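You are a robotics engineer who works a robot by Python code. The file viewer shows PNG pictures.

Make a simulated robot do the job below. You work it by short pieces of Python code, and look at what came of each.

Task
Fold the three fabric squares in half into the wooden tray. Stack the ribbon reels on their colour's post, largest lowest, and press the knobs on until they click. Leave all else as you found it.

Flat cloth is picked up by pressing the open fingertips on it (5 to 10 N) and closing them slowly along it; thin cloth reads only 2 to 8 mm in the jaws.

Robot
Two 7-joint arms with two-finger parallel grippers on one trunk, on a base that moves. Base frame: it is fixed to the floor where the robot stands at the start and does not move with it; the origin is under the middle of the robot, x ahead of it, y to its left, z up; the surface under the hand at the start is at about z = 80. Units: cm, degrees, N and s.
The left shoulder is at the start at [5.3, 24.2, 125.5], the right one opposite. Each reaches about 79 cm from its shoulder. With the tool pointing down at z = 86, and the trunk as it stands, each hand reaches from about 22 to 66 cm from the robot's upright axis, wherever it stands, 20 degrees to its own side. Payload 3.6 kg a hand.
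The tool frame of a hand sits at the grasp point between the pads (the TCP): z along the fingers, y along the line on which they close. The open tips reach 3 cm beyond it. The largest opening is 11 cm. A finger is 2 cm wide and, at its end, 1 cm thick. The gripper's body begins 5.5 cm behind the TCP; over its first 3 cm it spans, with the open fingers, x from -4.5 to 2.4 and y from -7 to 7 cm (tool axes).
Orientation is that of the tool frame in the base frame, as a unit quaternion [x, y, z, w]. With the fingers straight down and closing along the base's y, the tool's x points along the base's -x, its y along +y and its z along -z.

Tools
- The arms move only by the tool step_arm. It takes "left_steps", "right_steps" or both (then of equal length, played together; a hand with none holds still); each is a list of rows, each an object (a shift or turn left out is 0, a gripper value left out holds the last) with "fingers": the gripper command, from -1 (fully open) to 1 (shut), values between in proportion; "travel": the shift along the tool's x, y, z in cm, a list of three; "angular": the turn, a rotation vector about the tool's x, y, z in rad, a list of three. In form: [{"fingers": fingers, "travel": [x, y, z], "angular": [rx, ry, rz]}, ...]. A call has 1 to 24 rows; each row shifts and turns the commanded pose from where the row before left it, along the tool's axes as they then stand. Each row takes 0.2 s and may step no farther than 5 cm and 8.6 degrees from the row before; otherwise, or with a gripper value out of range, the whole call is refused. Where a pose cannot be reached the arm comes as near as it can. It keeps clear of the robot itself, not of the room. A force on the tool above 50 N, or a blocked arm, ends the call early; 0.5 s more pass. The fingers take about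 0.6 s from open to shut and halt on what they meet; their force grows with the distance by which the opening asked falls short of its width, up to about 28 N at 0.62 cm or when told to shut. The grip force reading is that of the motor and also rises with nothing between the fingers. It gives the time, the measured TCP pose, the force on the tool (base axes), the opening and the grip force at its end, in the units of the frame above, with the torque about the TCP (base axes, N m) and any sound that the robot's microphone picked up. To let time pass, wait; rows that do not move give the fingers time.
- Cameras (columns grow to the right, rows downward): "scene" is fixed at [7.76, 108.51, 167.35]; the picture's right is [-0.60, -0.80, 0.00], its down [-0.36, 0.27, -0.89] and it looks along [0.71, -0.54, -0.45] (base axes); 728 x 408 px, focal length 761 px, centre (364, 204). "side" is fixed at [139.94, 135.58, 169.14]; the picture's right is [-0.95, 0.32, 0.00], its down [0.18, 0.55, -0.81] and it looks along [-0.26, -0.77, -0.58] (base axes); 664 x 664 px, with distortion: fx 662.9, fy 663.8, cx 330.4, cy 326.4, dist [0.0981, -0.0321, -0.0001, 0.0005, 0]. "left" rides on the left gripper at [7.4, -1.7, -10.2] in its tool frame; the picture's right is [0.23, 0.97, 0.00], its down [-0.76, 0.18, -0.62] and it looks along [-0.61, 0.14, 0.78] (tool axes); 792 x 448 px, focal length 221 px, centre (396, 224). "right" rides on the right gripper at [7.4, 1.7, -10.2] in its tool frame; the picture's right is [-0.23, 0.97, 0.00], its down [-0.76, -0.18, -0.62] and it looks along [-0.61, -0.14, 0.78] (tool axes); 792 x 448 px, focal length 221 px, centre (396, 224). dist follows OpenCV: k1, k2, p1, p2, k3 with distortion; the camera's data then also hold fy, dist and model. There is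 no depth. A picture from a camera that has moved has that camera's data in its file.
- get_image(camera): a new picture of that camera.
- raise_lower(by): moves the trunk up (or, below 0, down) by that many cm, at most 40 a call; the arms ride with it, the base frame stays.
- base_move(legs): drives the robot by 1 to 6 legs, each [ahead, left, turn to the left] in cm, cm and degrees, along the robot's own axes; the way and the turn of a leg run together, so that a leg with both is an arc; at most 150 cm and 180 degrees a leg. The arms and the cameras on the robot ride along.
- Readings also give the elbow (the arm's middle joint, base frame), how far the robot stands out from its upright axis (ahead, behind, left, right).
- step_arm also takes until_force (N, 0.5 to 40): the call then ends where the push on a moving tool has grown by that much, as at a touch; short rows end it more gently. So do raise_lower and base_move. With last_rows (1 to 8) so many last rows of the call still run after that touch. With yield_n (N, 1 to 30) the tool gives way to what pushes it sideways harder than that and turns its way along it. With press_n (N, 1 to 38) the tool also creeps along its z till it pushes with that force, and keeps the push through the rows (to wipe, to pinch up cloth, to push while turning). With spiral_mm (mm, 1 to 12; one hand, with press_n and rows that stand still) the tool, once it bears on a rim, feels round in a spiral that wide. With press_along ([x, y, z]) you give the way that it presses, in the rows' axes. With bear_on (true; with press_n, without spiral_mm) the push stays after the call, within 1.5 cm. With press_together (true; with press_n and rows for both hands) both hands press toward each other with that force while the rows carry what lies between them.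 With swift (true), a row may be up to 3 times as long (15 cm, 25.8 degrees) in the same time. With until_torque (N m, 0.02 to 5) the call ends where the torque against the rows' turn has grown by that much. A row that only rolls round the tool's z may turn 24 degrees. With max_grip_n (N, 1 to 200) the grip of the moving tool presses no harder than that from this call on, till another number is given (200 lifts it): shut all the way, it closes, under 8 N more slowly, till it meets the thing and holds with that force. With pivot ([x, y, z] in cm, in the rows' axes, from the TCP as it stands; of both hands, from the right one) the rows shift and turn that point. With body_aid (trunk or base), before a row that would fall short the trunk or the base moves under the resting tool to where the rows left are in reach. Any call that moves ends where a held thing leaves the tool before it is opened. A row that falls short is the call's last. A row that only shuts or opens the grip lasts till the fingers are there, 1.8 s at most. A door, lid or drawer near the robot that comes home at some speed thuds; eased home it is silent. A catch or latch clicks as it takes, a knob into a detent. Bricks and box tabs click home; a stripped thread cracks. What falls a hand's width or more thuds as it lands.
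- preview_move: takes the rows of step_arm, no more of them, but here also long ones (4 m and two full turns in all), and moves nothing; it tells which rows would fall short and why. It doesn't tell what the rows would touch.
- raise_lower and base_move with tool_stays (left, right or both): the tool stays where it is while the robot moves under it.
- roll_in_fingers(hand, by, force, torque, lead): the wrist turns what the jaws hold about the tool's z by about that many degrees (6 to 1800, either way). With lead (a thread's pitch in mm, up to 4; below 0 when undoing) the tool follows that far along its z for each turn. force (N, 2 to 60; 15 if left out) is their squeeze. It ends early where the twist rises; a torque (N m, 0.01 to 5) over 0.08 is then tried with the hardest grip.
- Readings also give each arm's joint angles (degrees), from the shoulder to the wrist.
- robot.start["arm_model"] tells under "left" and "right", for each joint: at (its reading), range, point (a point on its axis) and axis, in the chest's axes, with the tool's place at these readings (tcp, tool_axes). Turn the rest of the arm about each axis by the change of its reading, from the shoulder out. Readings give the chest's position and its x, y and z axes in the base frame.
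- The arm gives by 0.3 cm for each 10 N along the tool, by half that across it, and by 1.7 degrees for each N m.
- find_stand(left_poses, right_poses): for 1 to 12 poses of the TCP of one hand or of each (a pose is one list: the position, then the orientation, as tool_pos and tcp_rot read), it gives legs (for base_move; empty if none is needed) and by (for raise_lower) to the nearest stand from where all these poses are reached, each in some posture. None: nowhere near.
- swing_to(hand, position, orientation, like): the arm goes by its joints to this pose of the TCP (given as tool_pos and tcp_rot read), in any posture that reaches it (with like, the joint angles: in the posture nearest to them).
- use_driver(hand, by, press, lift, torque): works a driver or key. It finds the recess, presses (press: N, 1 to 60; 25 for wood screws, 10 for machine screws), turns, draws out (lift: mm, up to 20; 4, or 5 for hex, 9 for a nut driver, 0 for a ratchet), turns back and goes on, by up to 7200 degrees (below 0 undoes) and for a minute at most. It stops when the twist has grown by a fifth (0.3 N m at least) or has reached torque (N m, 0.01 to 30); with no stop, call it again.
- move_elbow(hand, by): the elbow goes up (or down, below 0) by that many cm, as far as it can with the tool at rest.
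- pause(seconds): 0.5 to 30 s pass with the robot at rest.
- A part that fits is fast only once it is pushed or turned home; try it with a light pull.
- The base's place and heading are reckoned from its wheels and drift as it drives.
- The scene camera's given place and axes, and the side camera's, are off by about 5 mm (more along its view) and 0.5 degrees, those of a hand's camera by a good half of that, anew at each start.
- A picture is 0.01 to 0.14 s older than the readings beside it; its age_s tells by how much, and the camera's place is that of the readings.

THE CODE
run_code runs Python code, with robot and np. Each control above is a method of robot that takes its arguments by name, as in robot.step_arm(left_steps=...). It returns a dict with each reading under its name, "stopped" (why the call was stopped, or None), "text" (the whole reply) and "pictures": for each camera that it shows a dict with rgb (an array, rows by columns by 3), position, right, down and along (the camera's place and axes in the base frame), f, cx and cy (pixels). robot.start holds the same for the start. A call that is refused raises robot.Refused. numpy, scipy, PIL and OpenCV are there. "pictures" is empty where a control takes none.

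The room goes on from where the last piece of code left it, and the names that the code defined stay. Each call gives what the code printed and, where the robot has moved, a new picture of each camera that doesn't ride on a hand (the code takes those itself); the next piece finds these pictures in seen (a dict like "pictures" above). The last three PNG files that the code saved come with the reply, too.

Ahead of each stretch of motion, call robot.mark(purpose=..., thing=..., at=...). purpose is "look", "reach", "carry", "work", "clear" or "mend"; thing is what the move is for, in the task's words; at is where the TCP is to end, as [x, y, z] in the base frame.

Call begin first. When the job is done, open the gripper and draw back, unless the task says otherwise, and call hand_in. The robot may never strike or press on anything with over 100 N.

Request:
begin()

```text
The code runs in /workdir/runs/start0.
clock: 0.0
left_tool_pos: [36.69, 18.54, 98.49]
left_tcp_rot: [-0.003, 1.0, -0.004, -0.003]
left_ft_force: [0.0, 0.0, 0.0]
left_torque: [0.0, 0.0, 0.0]
left_gripper_width: 11.0
left_finger_force: 0.1
left_joint angles: [90.4, 48.7, -100.7, 125.1, -129.6, 95.6, -130.9]
left_elbow: [27.87, 45.7, 123.01]
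right_tool_pos: [40.22, -7.75, 93.1]
right_tcp_rot: [0.0, 1.0, 0.0, -0.003]
right_ft_force: [0.0, 0.0, 0.0]
right_torque: [0.0, 0.0, 0.0]
right_gripper_width: 11.0
right_finger_force: 0.1
right_joint angles: [96.7, 21.6, -116.8, 105.9, -117.4, 76.0, -116.0]
right_elbow: [35.3, -33.28, 124.89]
trunk travel left (down, up): [-37.0, 39.3]
robot x, y, heading: [-0.23, -0.36, -0.1]
stands out: [46.0, 30.0, 53.0, 40.0]
chest position: [3.38, 0.01, 125.65]
chest axes: [[0.9957, 0.0, -0.0926], [0.0, 1.0, -0.0001], [0.0926, 0.0001, 0.9957]]
at 0 s; pictures: scene, side
```

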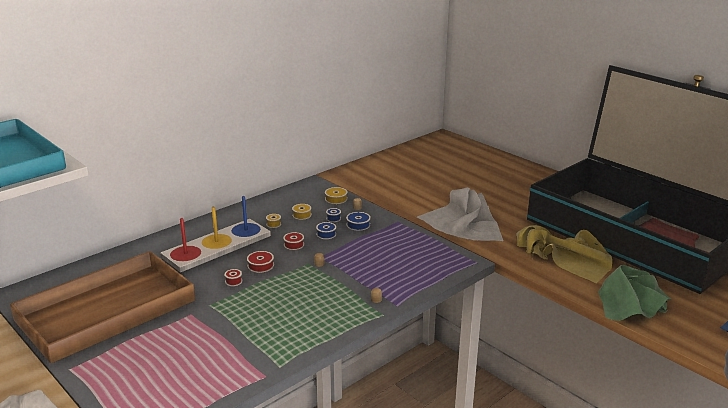

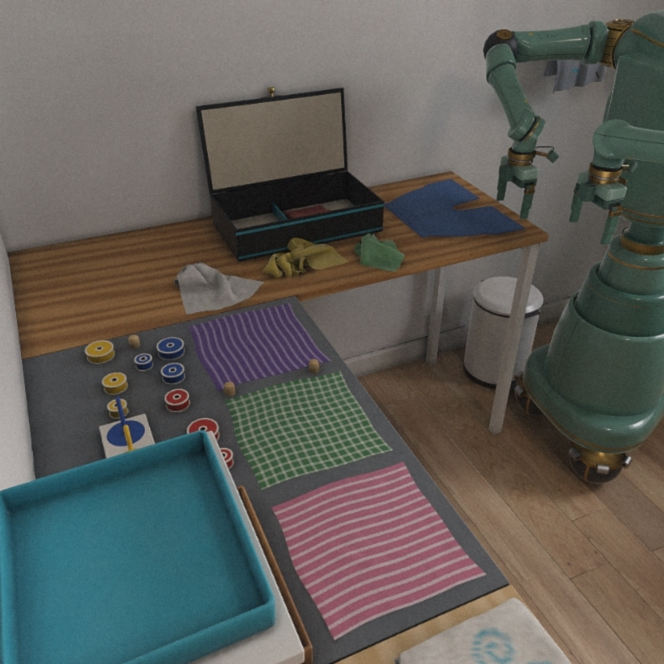

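```python
import numpy as np, cv2
from PIL import Image
print(robot.start.keys())
for k,v in robot.start.items():
    if k not in ('pictures','text'): print(k, v)
P=robot.start['pictures']
for k,v in P.items():
    print(k,{a:(b if a!='rgb' else b.shape) for a,b in v.items()})
sc=P['scene']['rgb']; sd=P['side']['rgb']
Image.fromarray(sc).save('scene0.png'); Image.fromarray(sd).save('side0.png')
def crop(im,x0,y0,x1,y1,s,name):
    c=Image.fromarray(im[y0:y1,x0:x1]).resize(((x1-x0)*s,(y1-y0)*s),Image.BICUBIC); c.save(name)
crop(sc,140,160,420,320,5,'a.png')
crop(sd,60,300,360,500,5,'b.png')
print([m for m in dir(robot) if not m.startswith('_')])
```

```text
dict_keys(['stopped', 'text', 'clock', 'left_tool_pos', 'left_tcp_rot', 'left_ft_force', 'left_torque', 'left_gripper_width', 'left_finger_force', 'left_joint angles', 'left_elbow', 'right_tool_pos', 'right_tcp_rot', 'right_ft_force', 'right_torque', 'right_gripper_width', 'right_finger_force', 'right_joint angles', 'right_elbow', 'trunk travel left (down, up)', 'robot x, y, heading', 'stands out', 'chest position', 'chest axes', 'pictures', 'arm_model'])
stopped None
clock 0.0
left_tool_pos [36.69, 18.54, 98.49]
left_tcp_rot [-0.003, 1.0, -0.004, -0.003]
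left_ft_force [0.0, 0.0, 0.0]
left_torque [0.0, 0.0, 0.0]
left_gripper_width 11.0
left_finger_force 0.1
left_joint angles [90.4, 48.7, -100.7, 125.1, -129.6, 95.6, -130.9]
left_elbow [27.87, 45.7, 123.01]
right_tool_pos [40.22, -7.75, 93.1]
right_tcp_rot [0.0, 1.0, 0.0, -0.003]
right_ft_force [0.0, 0.0, 0.0]
right_torque [0.0, 0.0, 0.0]
right_gripper_width 11.0
right_finger_force 0.1
right_joint angles [96.7, 21.6, -116.8, 105.9, -117.4, 76.0, -116.0]
right_elbow [35.3, -33.28, 124.89]
trunk travel left (down, up) [-37.0, 39.3]
robot x, y, heading [-0.23, -0.36, -0.1]
stands out [46.0, 30.0, 53.0, 40.0]
chest position [3.38, 0.01, 125.65]
chest axes [[0.9957, 0.0, -0.0926], [0.0, 1.0, -0.0001], [0.0926, 0.0001, 0.9957]]
arm_model {'left': {'at': [90.36, 48.66, -100.73, 125.12, -129.58, 95.61, -130.92], 'range': [[-66.0, 170.0], [-23.0, 147.0], [-147.0, 147.0], [2.0, 144.0], [-164.0, 164.0], [-164.0, 164.0], [-172.0, 172.0]], 'point': [[1.94, 17.36, 0.02], [1.94, 24.16, 0.02], [8.12, 31.19, 0.07], [24.7, 45.69, -0.36], [29.58, 37.52, -2.05], [33.98, 18.67, -5.0], [34.46, 18.63, -10.48]], 'axis': [[0.0, -1.0, -0.0001], [-0.0067, -0.0001, 1.0], [-0.6605, -0.7508, -0.0045], [-0.1332, 0.1231, -0.9834], [-0.2244, 0.9627, 0.1509], [0.6055, 0.5743, 0.5509], [-0.0872, 0.0072, 0.9962]], 'slides': [False, False, False, False, False, False, False], 'tcp': [35.63, 18.53, -23.93], 'tool_axes': [[-0.9962, -0.0054, -0.0871], [-0.0048, 1.0, -0.0076], [0.0872, -0.0072, -0.9962]]}, 'right': {'at': [96.66, 21.64, -116.83, 105.91, -117.43, 75.96, -116.03], 'range': [[-66.0, 170.0], [-23.0, 147.0], [-147.0, 147.0], [2.0, 144.0], [-164.0, 164.0], [-164.0, 164.0], [-172.0, 172.0]], 'point': [[1.94, -17.38, 0.02], [1.94, -24.18, 0.02], [10.58, -27.63, 1.03], [31.85, -33.27, 2.2], [35.77, -25.36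, -1.73], [37.96, -7.75, -10.03], [38.45, -7.75, -15.51]], 'axis': [[0.0, -1.0, -0.0001], [0.1165, 0.0001, -0.9932], [0.9232, -0.3688, 0.1082], [0.0613, 0.4194, 0.9057], [0.1118, 0.8988, -0.4238], [-0.7308, 0.3801, -0.5669], [0.0883, 0.0001, -0.9961]], 'slides': [False, False, False, False, False, False, False], 'tcp': [39.64, -7.75, -28.95], 'tool_axes': [[-0.9961, 0.0001, -0.0883], [0.0001, 1.0, 0.0001], [0.0883, 0.0001, -0.9961]]}}
scene {'position': array([  7.76, 108.51, 167.35]), 'right': array([-0.5999, -0.8001,  0.    ]), 'down': array([-0.3612,  0.2708, -0.8923]), 'along': array([ 0.7139, -0.5353, -0.4514]), 'f': 761.3, 'cx': 364.0, 'cy': 204.0, 'age_s': 0.032, 'rgb': (408, 728, 3)}
right {'position': array([ 32.85,  -6.11, 103.43]), 'right': array([ 0.2278,  0.9737, -0.0014]), 'down': array([ 0.7644, -0.1779,  0.6196]), 'along': array([ 0.6031, -0.1423, -0.7849]), 'f': 220.7, 'cx': 396.0, 'cy': 224.0, 'age_s': 0.051, 'rgb': (448, 792, 3)}
left {'position': array([ 29.46,  16.88, 108.77]), 'right': array([-0.2318,  0.9728, -0.0059]), 'down': array([0.7645, 0.186 , 0.6173]), 'along': array([ 0.6016,  0.1386, -0.7868]), 'f': 220.7, 'cx': 396.0, 'cy': 224.0, 'age_s': 0.038, 'rgb': (448, 792, 3)}
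side {'position': array([139.94, 135.58, 169.14]), 'right': array([-0.9486,  0.3166,  0.    ]), 'down': array([ 0.1837,  0.5504, -0.8144]), 'along': array([-0.2579, -0.7725, -0.5803]), 'f': 662.9, 'cx': 330.4, 'cy': 326.4, 'fy': 663.8, 'dist': array([ 0.0981, -0.0321, -0.0001,  0.0005,  0.    ]), 'model': 'radial', 'age_s': 0.052, 'rgb': (664, 664, 3)}
['Refused', 'start']
at 0 s; pictures: side0.png, a.png, b.png
```

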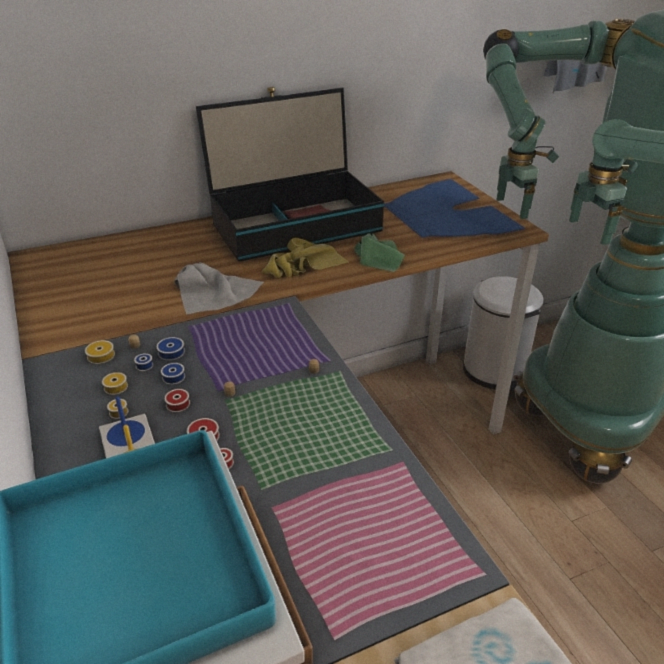

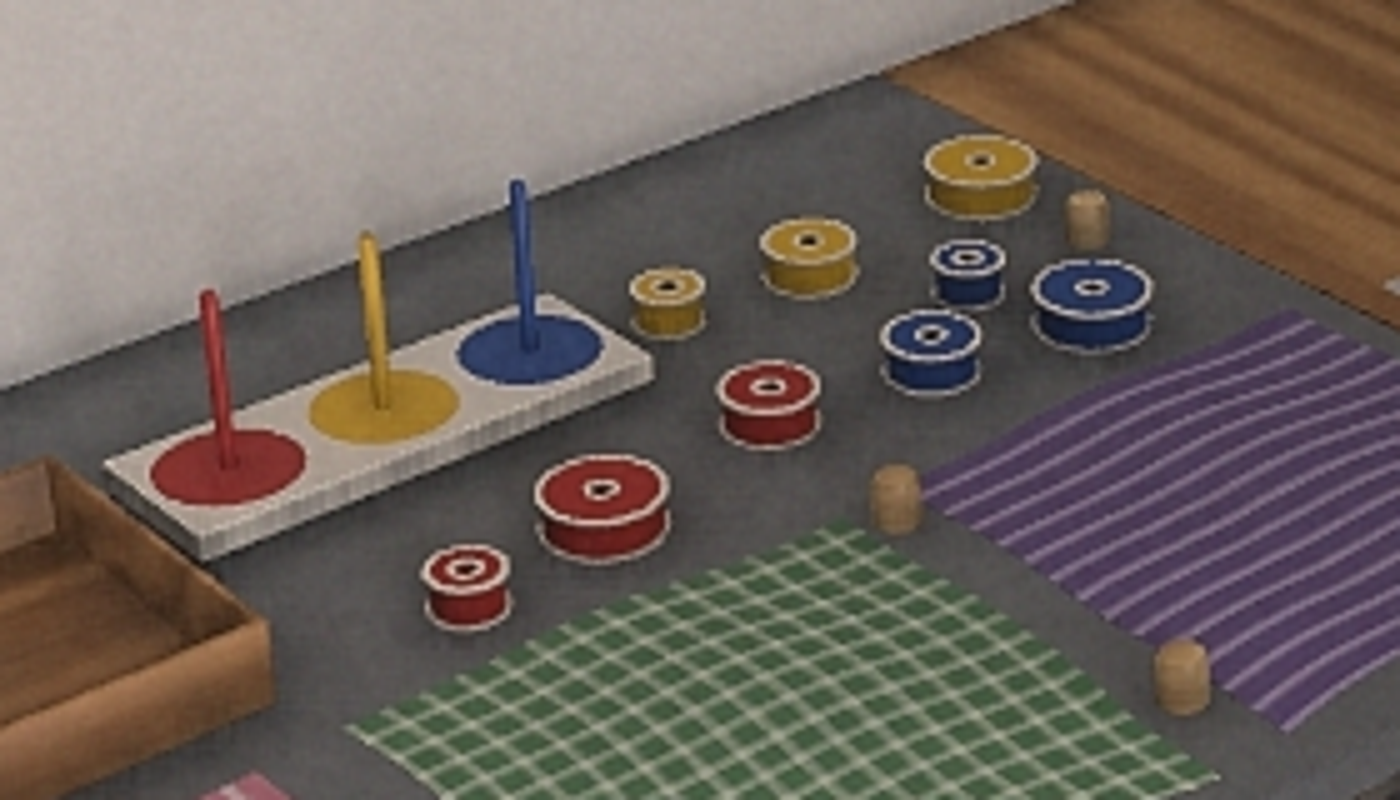

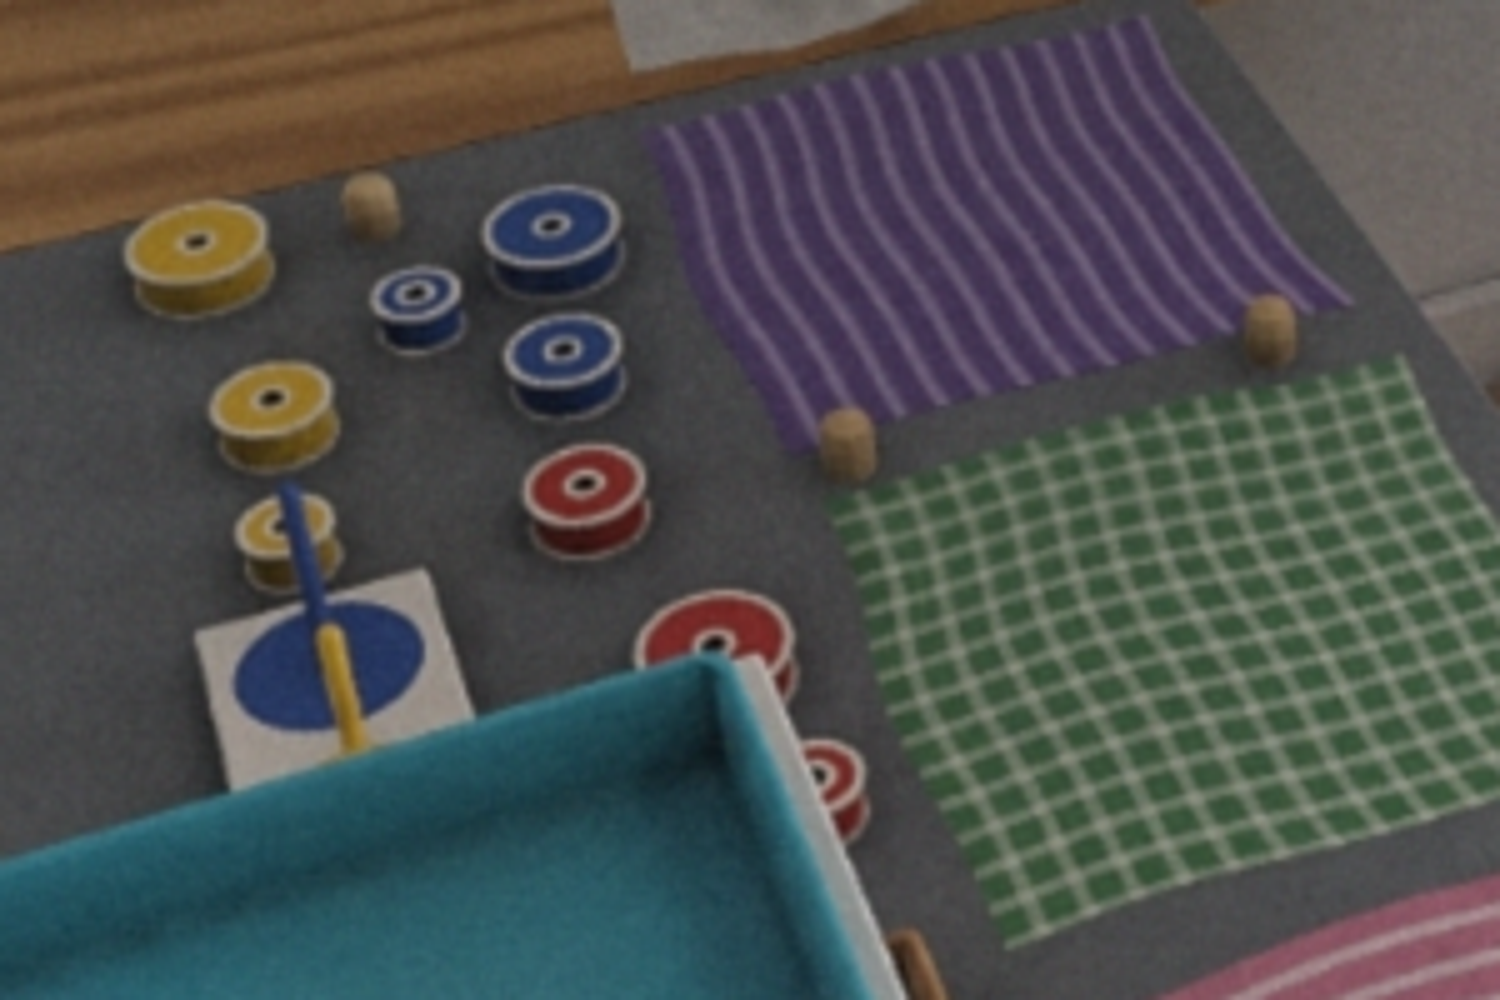

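```python
from scipy.spatial.transform import Rotation as Rot
def ray(c,u,v):
    if 'dist' in c:
        K=np.array([[c['f'],0,c['cx']],[0,c['fy'],c['cy']],[0,0,1.]])
        x,y=cv2.undistortPoints(np.array([[[u,v]]],float),K,np.array(c['dist'],float))[0,0]
    else:
        x=(u-c['cx'])/c['f']; y=(v-c['cy'])/c['f']
    d=np.array(c['along'])+x*np.array(c['right'])+y*np.array(c['down'])
    return np.array(c['position'],float), d/np.linalg.norm(d)
def onz(c,u,v,z):
    o,d=ray(c,u,v); return o+d*(z-o[2])/d[2]
def proj(c,p):
    q=np.array(p,float)-c['position']
    x=q@c['right']/(q@c['along']); y=q@c['down']/(q@c['along'])
    if 'dist' in c:
        k1,k2,p1,p2,k3=c['dist']; r2=x*x+y*y; s=1+k1*r2+k2*r2*r2+k3*r2**3
        x,y=x*s+2*p1*x*y+p2*(r2+2*x*x), y*s+p1*(r2+2*y*y)+2*p2*x*y
        return np.array([c['cx']+c['f']*x,c['cy']+c['fy']*y])
    return np.array([c['cx']+c['f']*x,c['cy']+c['f']*y])
def tri(obs):
    A=np.zeros((3,3));b=np.zeros(3);R=[]
    for c,u,v in obs:
        o,d=ray(c,u,v); M=np.eye(3)-np.outer(d,d); A+=M; b+=M@o; R.append((o,M))
    p=np.linalg.solve(A,b)
    return p,[float(np.linalg.norm(M@(p-o))) for o,M in R]
np.set_printoptions(precision=2,suppress=True,linewidth=160)
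S=P['scene'];D=P['side']
a=lambda x,y:(140+x/5,160+y/5)
b=lambda x,y:(60+x/5,300+y/5)
pairs={'yL':(a(981,160),b(197,241)),'yM':(a(809,240),b(271,397)),'yS':(a(667,286),b(284,525)),
'bL':(a(1092,287),b(551,225)),'bM':(a(931,334),b(564,349)),'bS':(a(967,257),b(416,292)),
'rL':(a(601,489),b(715,645)),'rM':(a(768,386),b(585,483)),'rS':(a(466,569),b(820,776)),
'postB':(a(517,182),b(288,484)),'postY':(a(367,234),b(328,628)),
'k1':(a(1088,197),b(370,183)),'k2':(a(896,473),b(846,418)),'k3':(a(1183,648),b(1270,304)),
'g1':(a(1221,777),b(1403,355)),'g2':(a(346,729),b(1007,949)),'p1':(a(1287,731),b(1355,304)),'p2':(a(1290,310),b(645,131)),
'board1':(a(547,294),b(195,633)),'board2':(a(652,354),b(427,569))}
for k,(p,q) in pairs.items():
    X,e=tri([(S,*p),(D,*q)]); print(k,X,np.round(e,2))
Image.fromarray(P['left']['rgb']).resize((1584,896),Image.BICUBIC).save('a.png')
Image.fromarray(P['right']['rgb']).resize((1584,896),Image.BICUBIC).save('b.png')
crop(sc,0,230,400,408,4,'c.png')
```

```text
yL [150.86  10.44  82.23] [0.82 0.82]
yM [148.57  22.26  82.27] [0.81 0.81]
yS [148.6   30.28  82.26] [0.83 0.83]
bL [136.43  14.11  82.23] [0.81 0.81]
bM [137.03  22.97  82.31] [0.82 0.82]
bS [142.4   17.19  82.32] [0.81 0.81]
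rL [134.05  42.28  82.33] [0.83 0.83]
rM [137.36  31.68  82.35] [0.82 0.82]
rS [131.63  50.12  82.43] [0.85 0.85]
postB [147.49  38.22  90.62] [0.76 0.76]
postY [146.73  46.14  90.68] [0.82 0.82]
k1 [143.51   9.11  82.67] [0.82 0.82]
k2 [126.96  31.66  82.76] [0.77 0.77]
k3 [108.63  30.15  82.82] [0.75 0.75]
g1 [103.44  32.29  80.39] [0.77 0.77]
g2 [126.9   58.19  80.42] [0.81 0.81]
p1 [104.27  28.32  80.41] [0.81 0.81]
p2 [131.34   6.06  80.62] [0.77 0.77]
board1 [152.12  34.82  81.8 ] [0.82 0.82]
board2 [143.7   34.07  81.91] [0.91 0.91]
at 0 s; pictures: a.png, b.png, c.png
```

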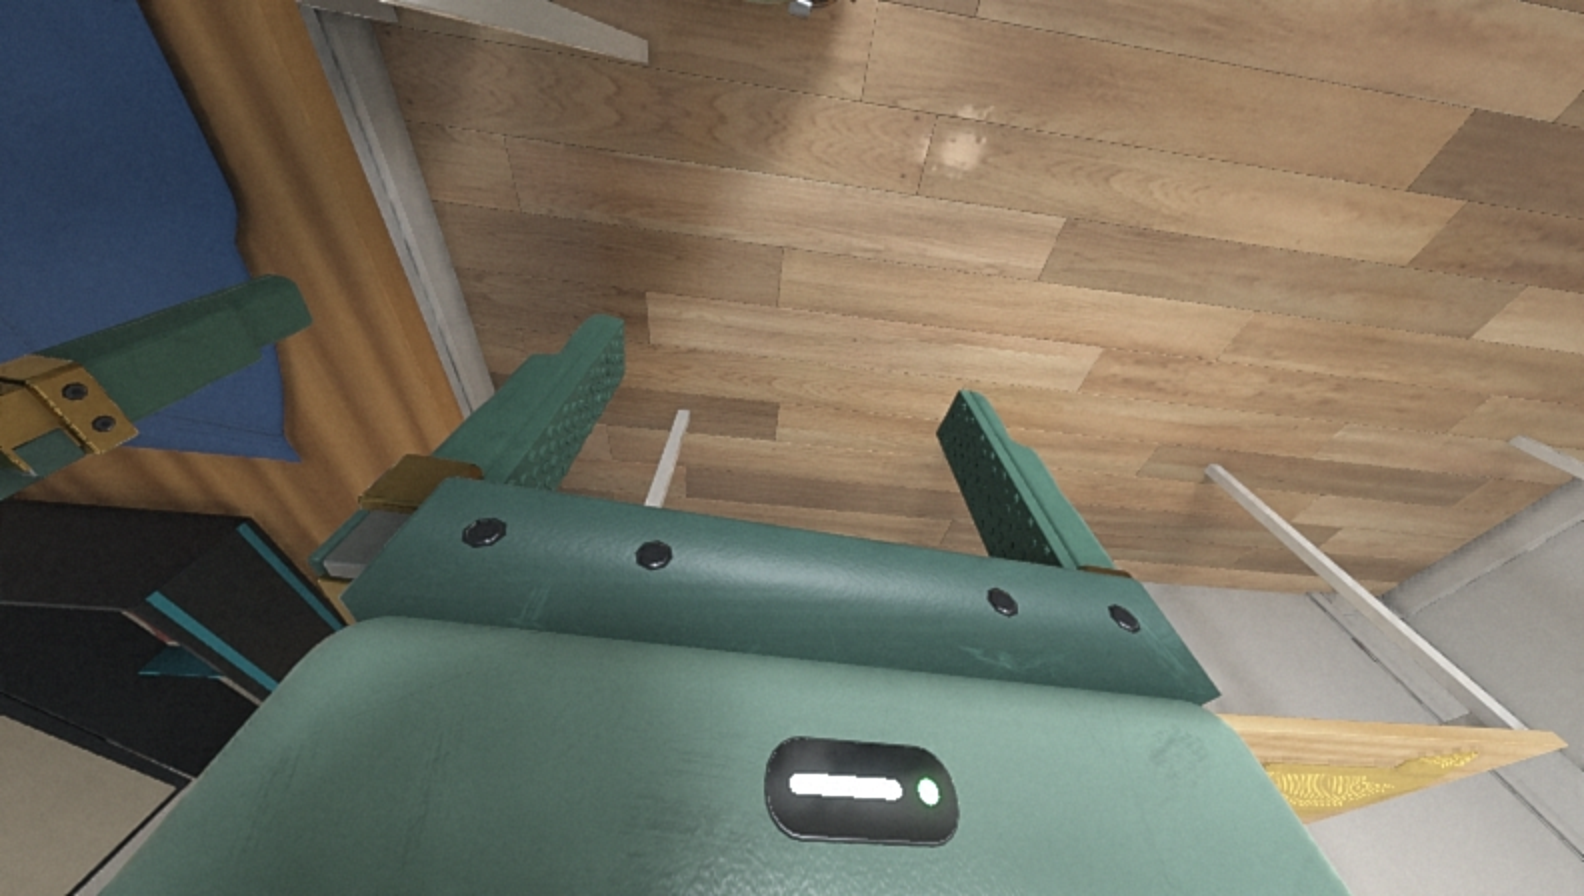

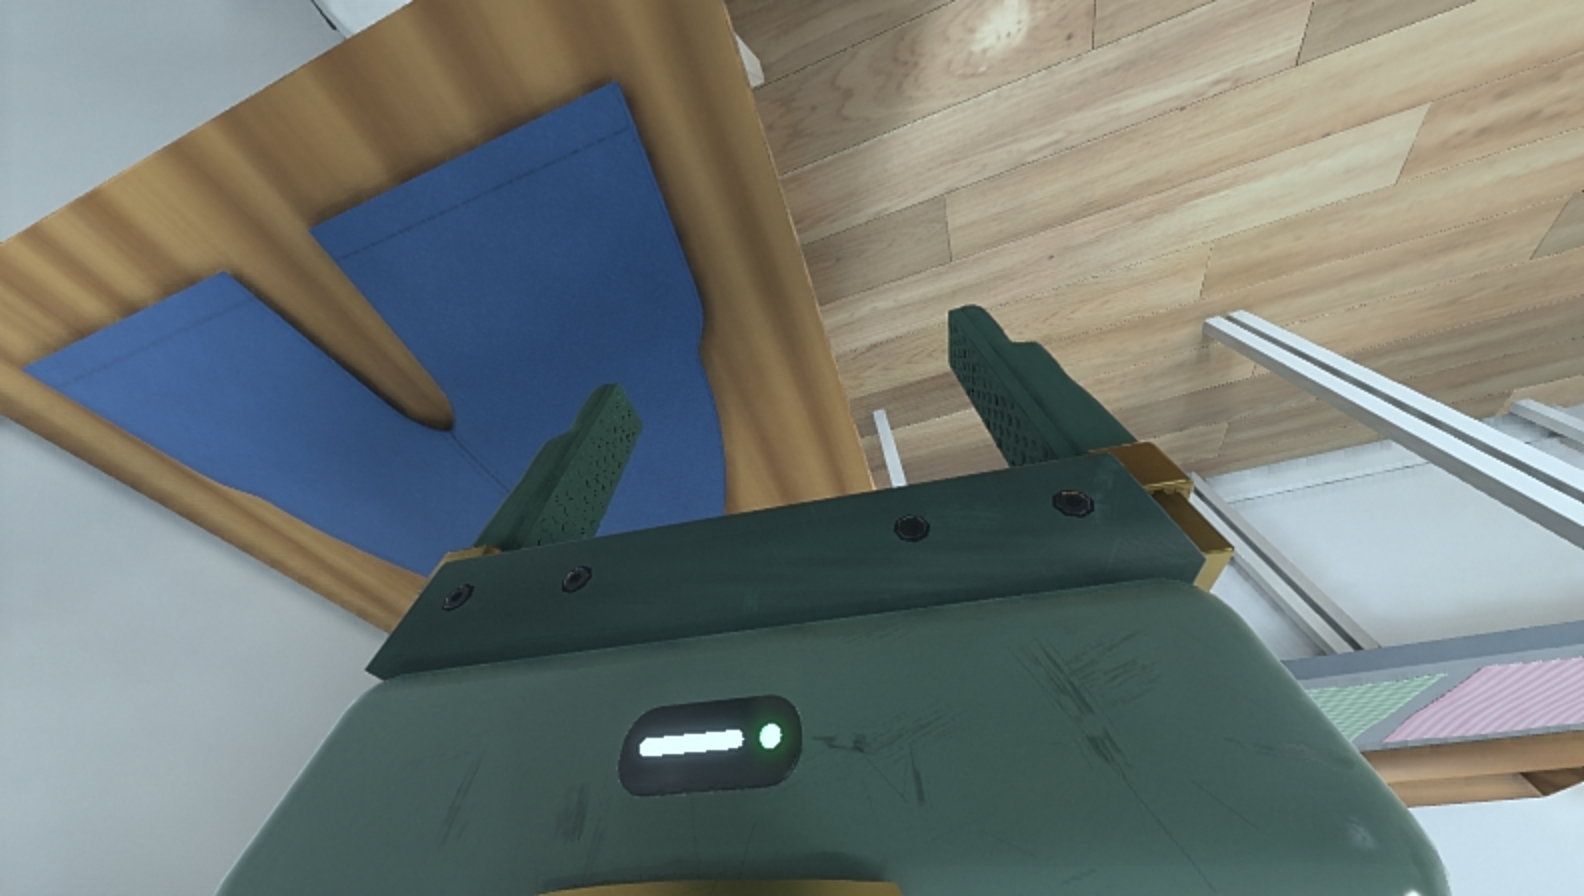

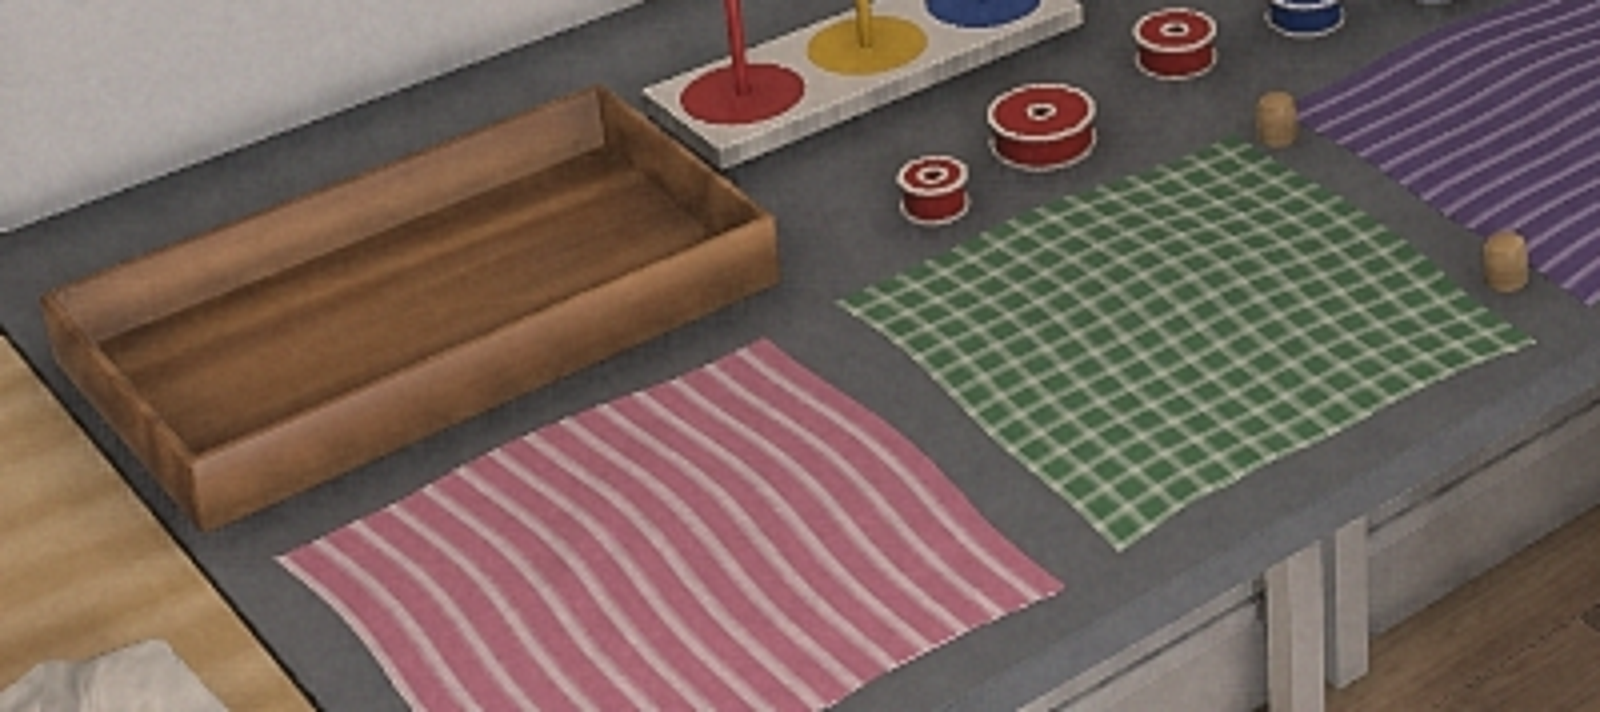

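```python
def projN(c,Pts):
    q=Pts-np.array(c['position'])
    w=q@c['along']; x=q@c['right']/w; y=q@c['down']/w
    if 'dist' in c:
        k1,k2,p1,p2,k3=c['dist']; r2=x*x+y*y; s=1+k1*r2+k2*r2*r2+k3*r2**3
        x,y=x*s+2*p1*x*y+p2*(r2+2*x*x), y*s+p1*(r2+2*y*y)+2*p2*x*y
        u=c['cx']+c['f']*x; v=c['cy']+c['fy']*y
        bad=(w<=0)|(r2>1.5)
    else:
        u=c['cx']+c['f']*x; v=c['cy']+c['f']*y; bad=w<=0
    u=np.where(bad,-1e4,u); v=np.where(bad,-1e4,v)
    return u,v
def ortho(c,x0,x1,y0,y1,z,s,name=None,grid=10):
    # picture: up = +x, left = +y
    H=int((x1-x0)*s);W=int((y1-y0)*s)
    X=x1-(np.arange(H)+.5)/s; Y=y1-(np.arange(W)+.5)/s
    XX,YY=np.meshgrid(X,Y,indexing='ij')
    u,v=projN(c,np.stack([XX,YY,np.full_like(XX,z)],-1))
    im=cv2.remap(np.ascontiguousarray(c['rgb']),u.astype('f4'),v.astype('f4'),cv2.INTER_CUBIC)
    if grid:
        ov=im.copy()
        for x in np.arange(np.ceil(x0/grid)*grid,x1,grid):
            r=int((x1-x)*s); cv2.line(ov,(0,r),(W,r),(255,255,255),1); cv2.putText(im,'%g'%x,(2,r-2),0,.45,(255,255,0),1);cv2.putText(ov,'%g'%x,(2,r-2),0,.45,(255,255,0),1)
        for y in np.arange(np.ceil(y0/grid)*grid,y1,grid):
            r=int((y1-y)*s); cv2.line(ov,(r,0),(r,H),(255,255,255),1); cv2.putText(im,'%g'%y,(r+2,12),0,.45,(255,255,0),1);cv2.putText(ov,'%g'%y,(r+2,12),0,.45,(255,255,0),1)
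        im=cv2.addWeighted(im,.7,ov,.3,0)
    if name: Image.fromarray(im).save(name)
    return im
ortho(S,20,175,-70,130,80,7,'a.png');ortho(D,20,175,-70,130,80,7,'b.png');
```

```text
at 0 s; pictures: a.png, b.png
```

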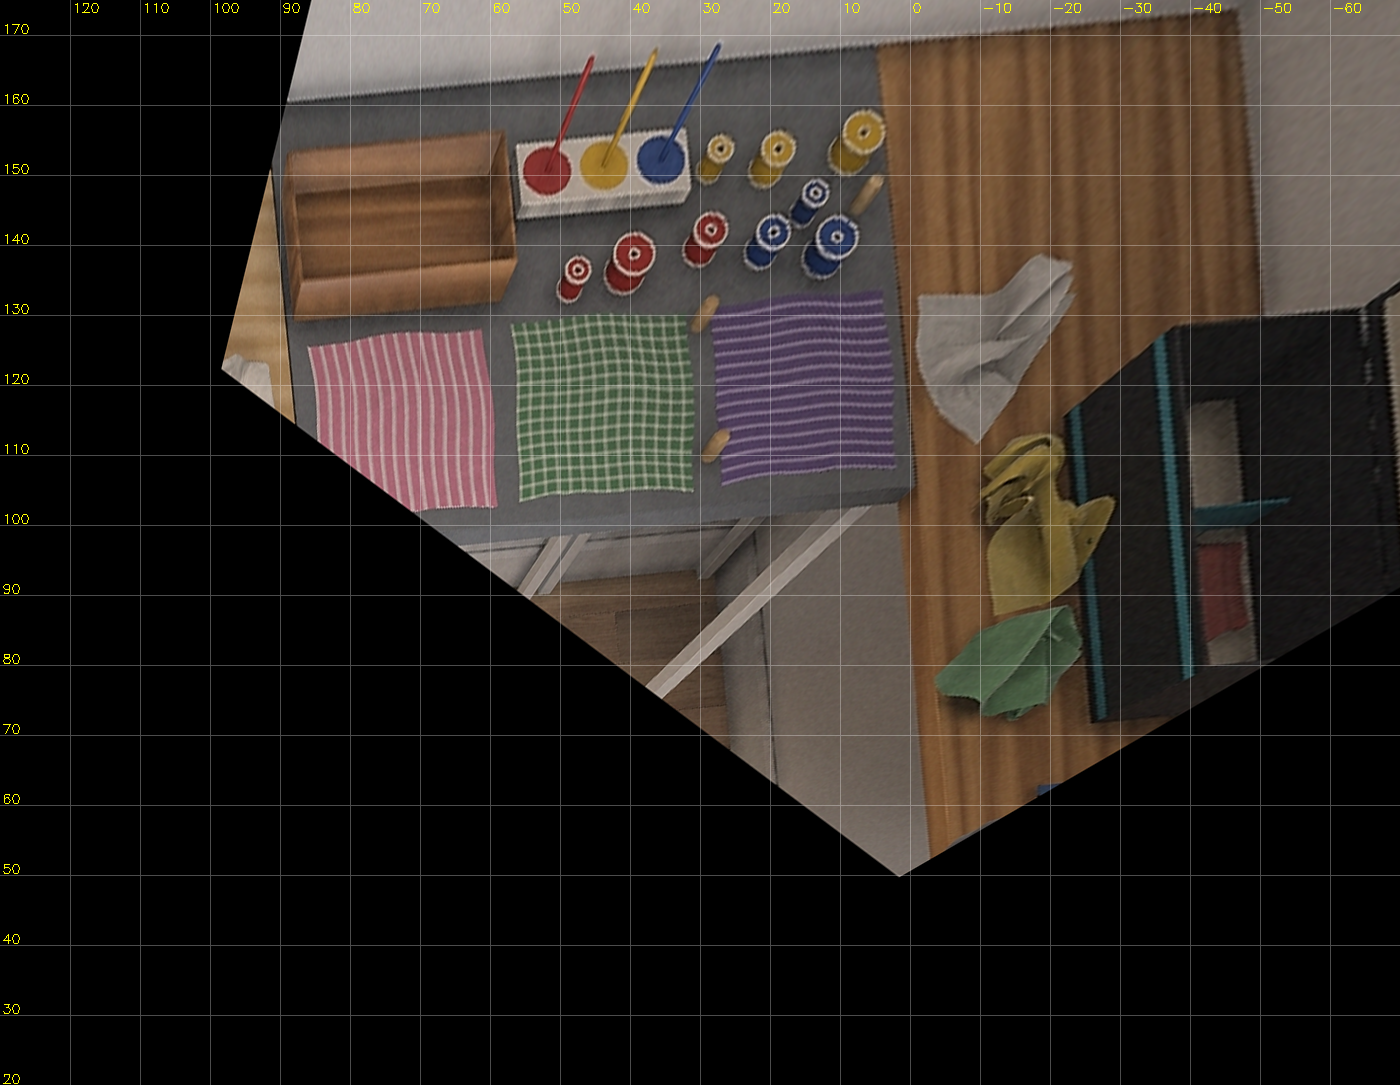

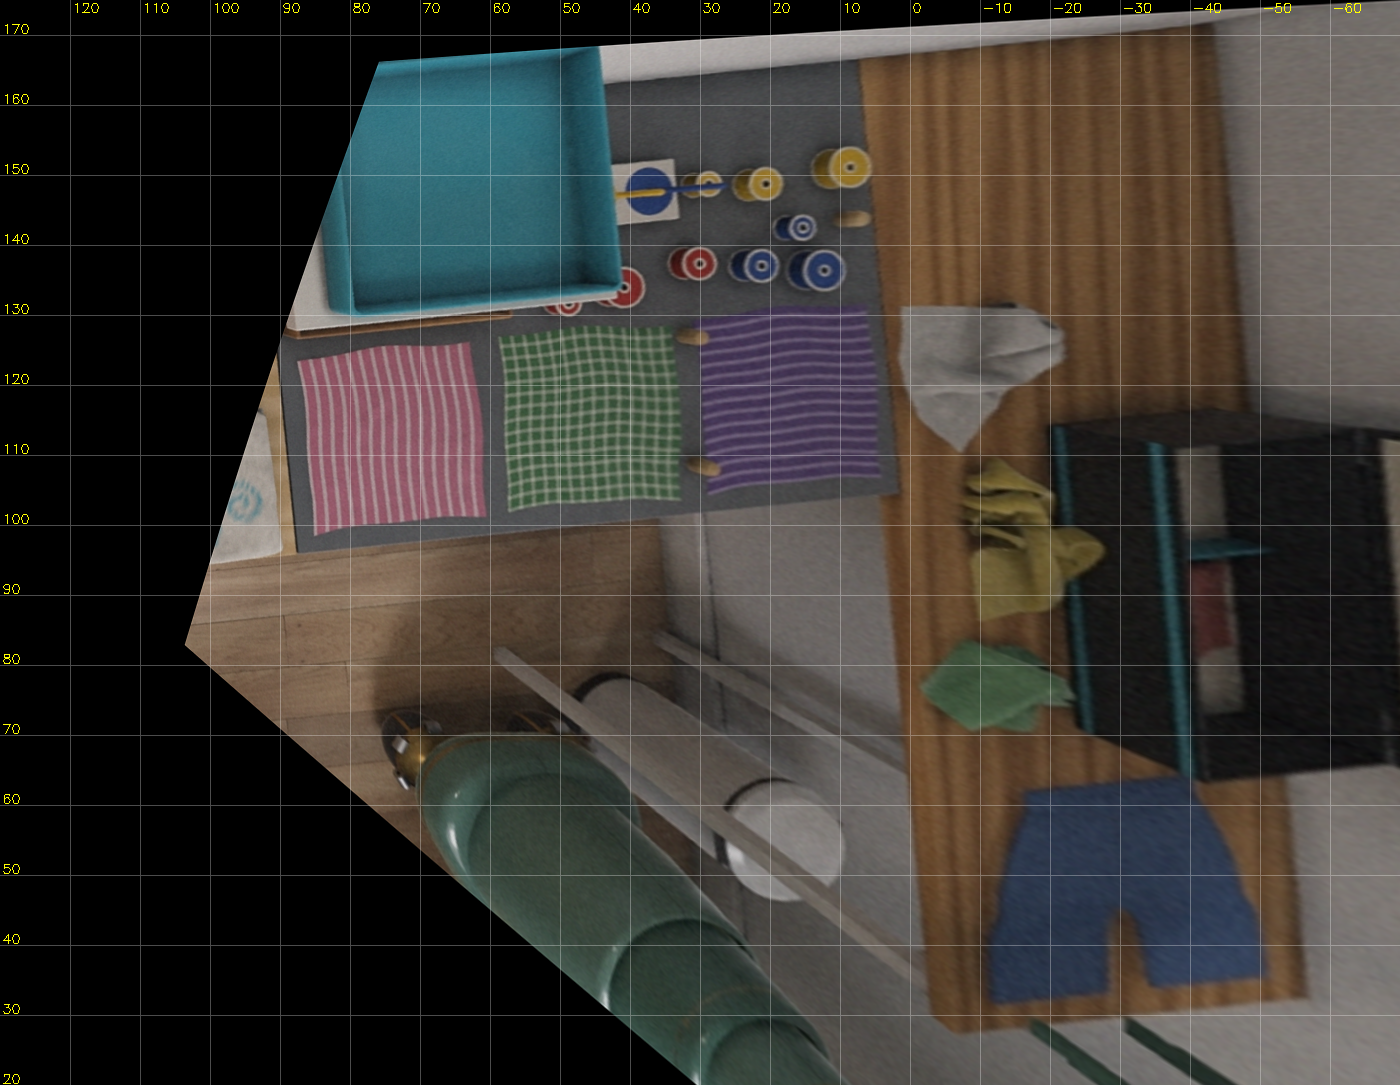

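```python
crop(sc,0,100,120,220,8,'a.png')
crop(sd,440,0,664,500,3,'b.png')
crop(sd,0,400,360,664,4,'c.png')
print('shelf corner',tri([(S,88,167),(D,213,431.5)]))
print('teal corner',tri([(S,65,151),(D,205,432)]))
def Rdown(yaw):
    return Rot.from_euler('z',yaw,degrees=True)*Rot.from_quat([0,1,0,0])
def pose(p,yaw): return [float(x) for x in p]+[float(x) for x in Rdown(yaw).as_quat()]
for nm,L,Rr in [('pink',[pose([113,82,83],-85),pose([140,82,86],-85)],[pose([114,65,83],95),pose([142,65,86],95)]),
   ('posts',[pose([147,54,95],-85),pose([147,54,85],-85)],None),
   ('posts0',[pose([147,54,95],5),pose([147,54,85],5)],None),
   ('yL',None,[pose([151,10,83],5),pose([147,46,95],5)])]:
    kw={}
    if L: kw['left_poses']=L
    if Rr: kw['right_poses']=Rr
    try:
        r=robot.find_stand(**kw); print(nm,r['text'])
    except Exception as e: print(nm,e)
```

```text
shelf corner (array([135.  ,  74.45, 111.96]), [0.8921386076282899, 0.892138607628262])
teal corner (array([136.18,  77.56, 115.29]), [1.00507520780326, 1.0050752078032594])
pink legs: [[90.0, 52.5, 0.0], [0.0, 0.0, 15.0]]
by: -10.0
posts legs: [[90.0, 30.0, 0.0], [0.0, 0.0, -15.0]]
by: -10.0
posts0 legs: [[90.0, 30.0, 0.0], [0.0, 0.0, -15.0]]
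by: -10.0
yL legs: [[90.0, 37.5, 0.0], [0.0, 0.0, 30.0]]
by: -10.0
at 0 s; pictures: scene, side, a.png, b.png, c.png
```

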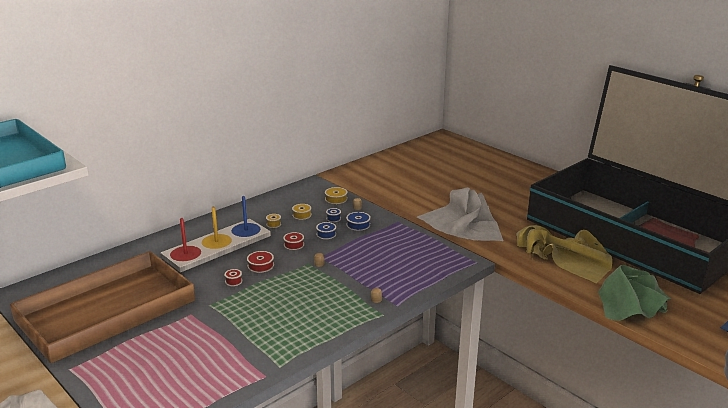

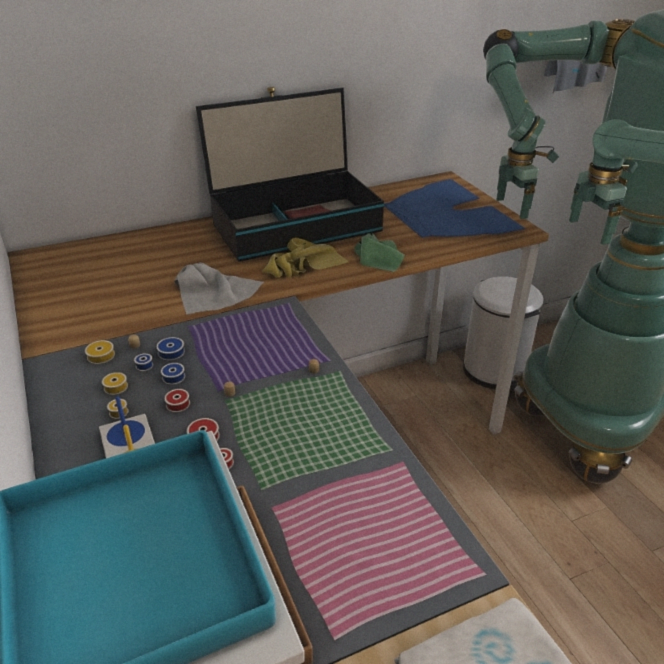

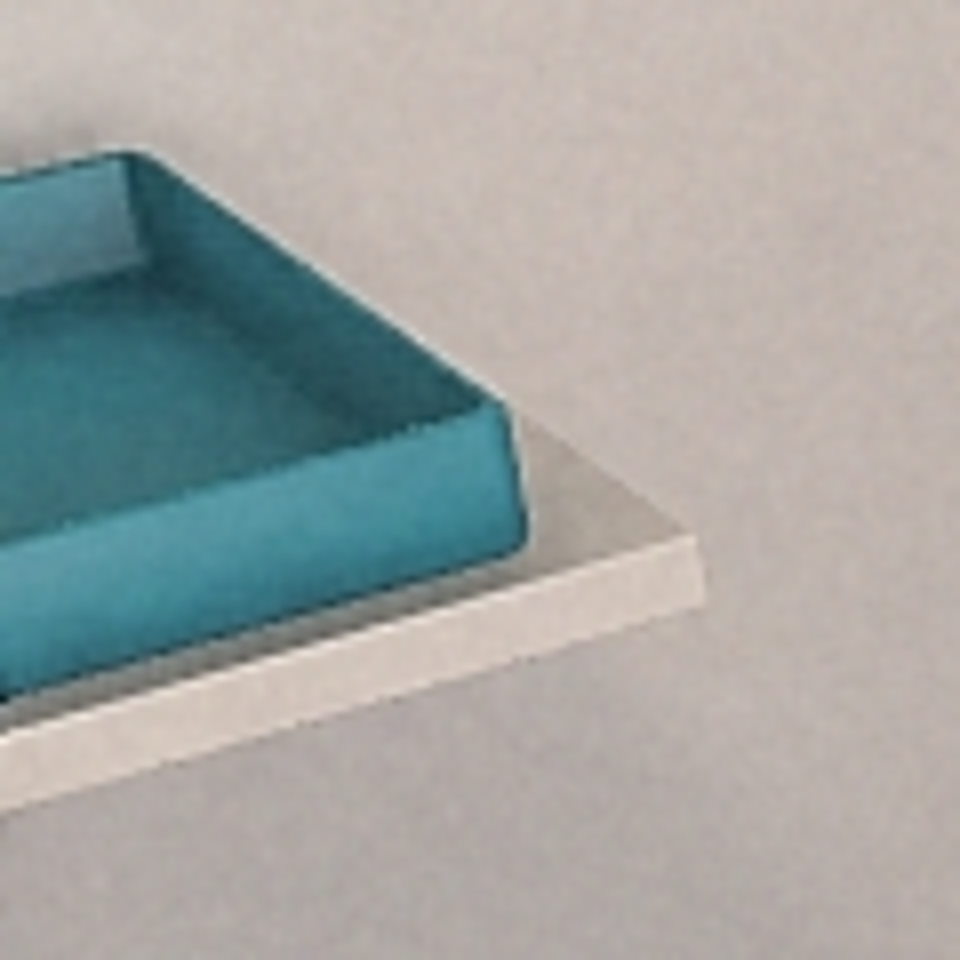

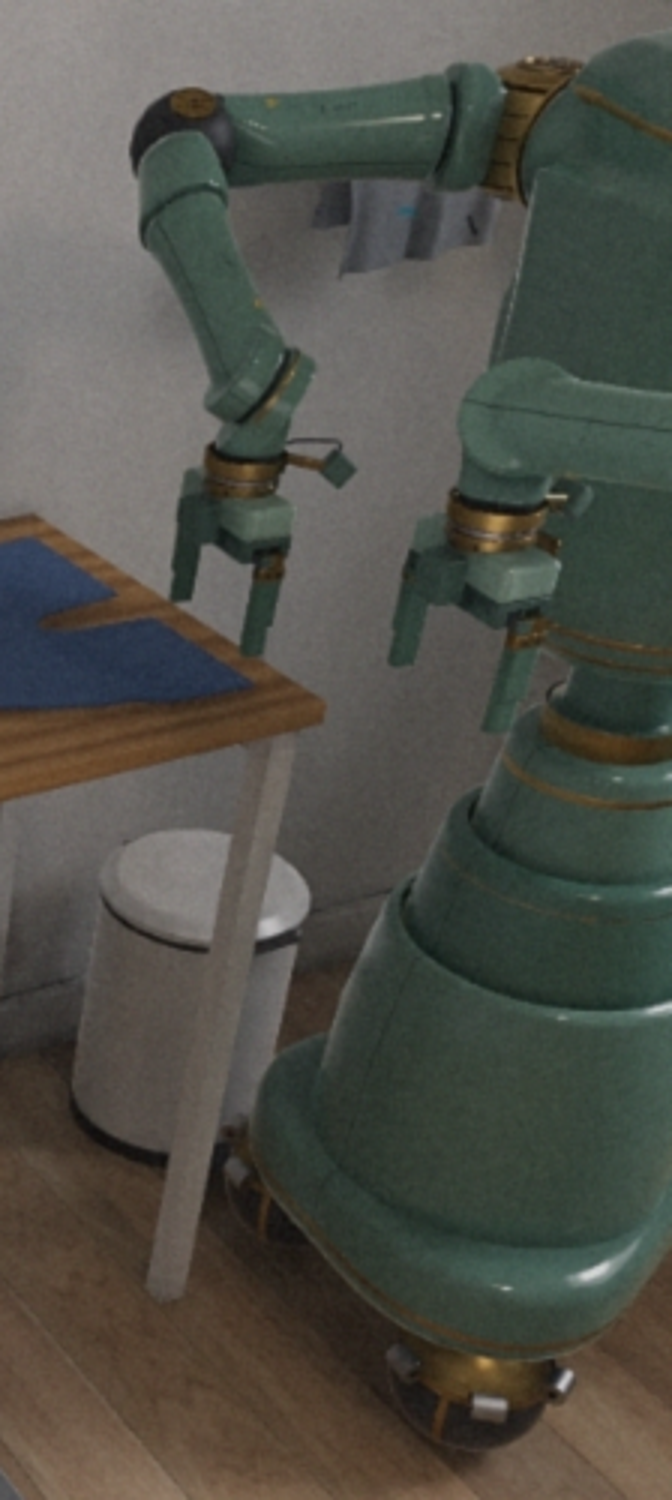

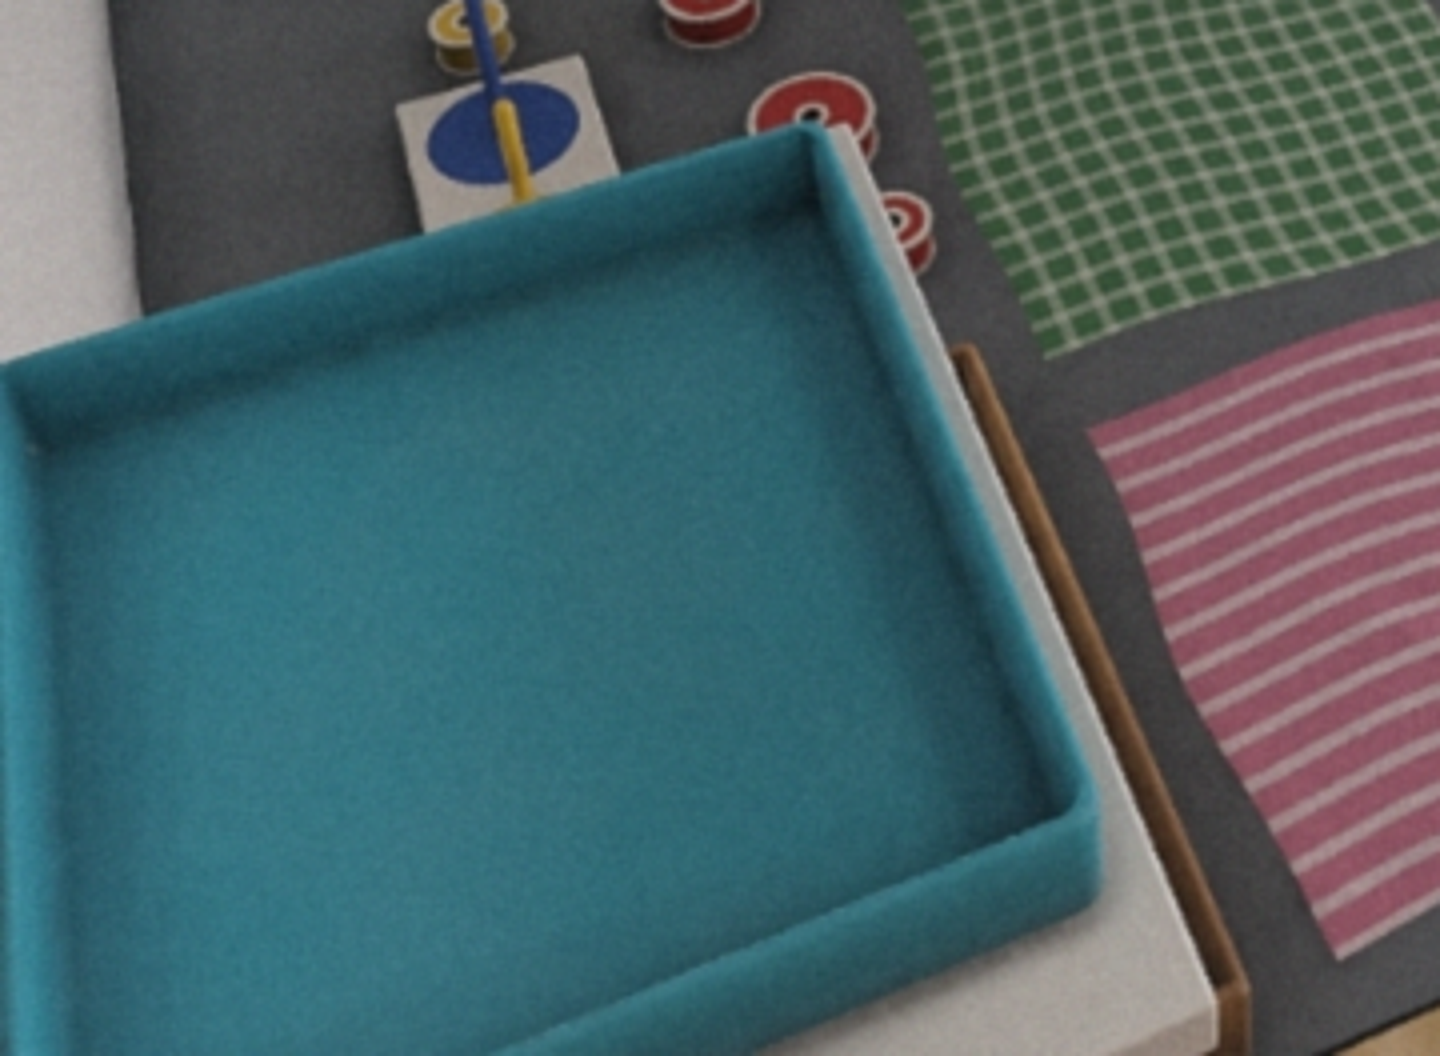

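```python
bb=lambda x,y:(440+x/3,y/3)
print('wheel FL centre',onz(D,*bb(478,1385),6), 'wheel FR',onz(D,*bb(275,1185),6))
print('side leg',onz(D,*bb(165,1295),0), 'top', onz(D,*bb(270,742),77))
# distance of silhouette rays from the upright axis
ax=np.array([-0.23,-0.36])
for nm,(x,y) in {'base':(255,1120),'cone0':(322,1075),'cone1':(397,895),'cone2':(468,795),'cone3':(512,730),'ring':(542,715),'chestlow':(535,640),'chest':(495,350),'chesttop':(540,170)}.items():
    o,d=ray(D,*bb(x,y)); t=(ax-o[:2])@d[:2]/(d[:2]@d[:2]); p=o+t*d
    print(nm,p,np.linalg.norm(p[:2]-ax))
for z in (14,18):
    print(z,[onz(D,*bb(*q),z)[:2] for q in [(258,1090),(258,1150),(330,1260),(420,1335),(500,1357),(580,1345),(640,1290),(670,1220)]])
crop(sc,280,250,560,408,5,'a.png')
print('grey leg FR top',onz(S,476,283,77),' legs left',onz(S,323,368,77),onz(S,337,362,77))
```

```text
wheel FL centre [ 8.49 17.86  6.  ] wheel FR [ 11.07 -17.07   6.  ]
side leg [29.5  -9.59  0.  ] top [32.95 -5.79 77.  ]
base [ 17.74 -14.95  19.65] 23.14623582097797
cone0 [ 12.76 -11.59  27.62] 17.173045438462353
cone1 [10.36 -9.8  52.58] 14.183855760895161
cone2 [ 7.16 -7.23 65.55] 10.085164479987942
cone3 [ 5.43 -5.75 73.38] 7.815949533479527
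ring [ 3.79 -4.27 75.47] 5.610749769680317
chestlow [ 5.62 -5.91 82.98] 8.06699531898309
chest [ 13.36 -12.02 109.51] 17.907410771516627
chesttop [ 13.46 -12.09 124.43] 18.02966861615893
14 [array([  9.62, -25.59]), array([ 15.83, -15.65]), array([18.58,  3.15]), array([16.2 , 15.85]), array([10.31, 21.01]), array([ 1.37, 22.04]), array([-10.12,  17.17]), array([-20.95,   8.97])]
18 [array([ 12.98, -21.44]), array([ 19.03, -11.75]), array([21.71,  6.56]), array([19.39, 18.94]), array([13.65, 23.97]), array([ 4.95, 24.96]), array([-6.25, 20.22]), array([-16.8 ,  12.24])]
grey leg FR top [105.45   4.72  77.  ]  legs left [101.59  47.6   77.  ] [101.46  44.54  77.  ]
at 0 s; pictures: a.png
```

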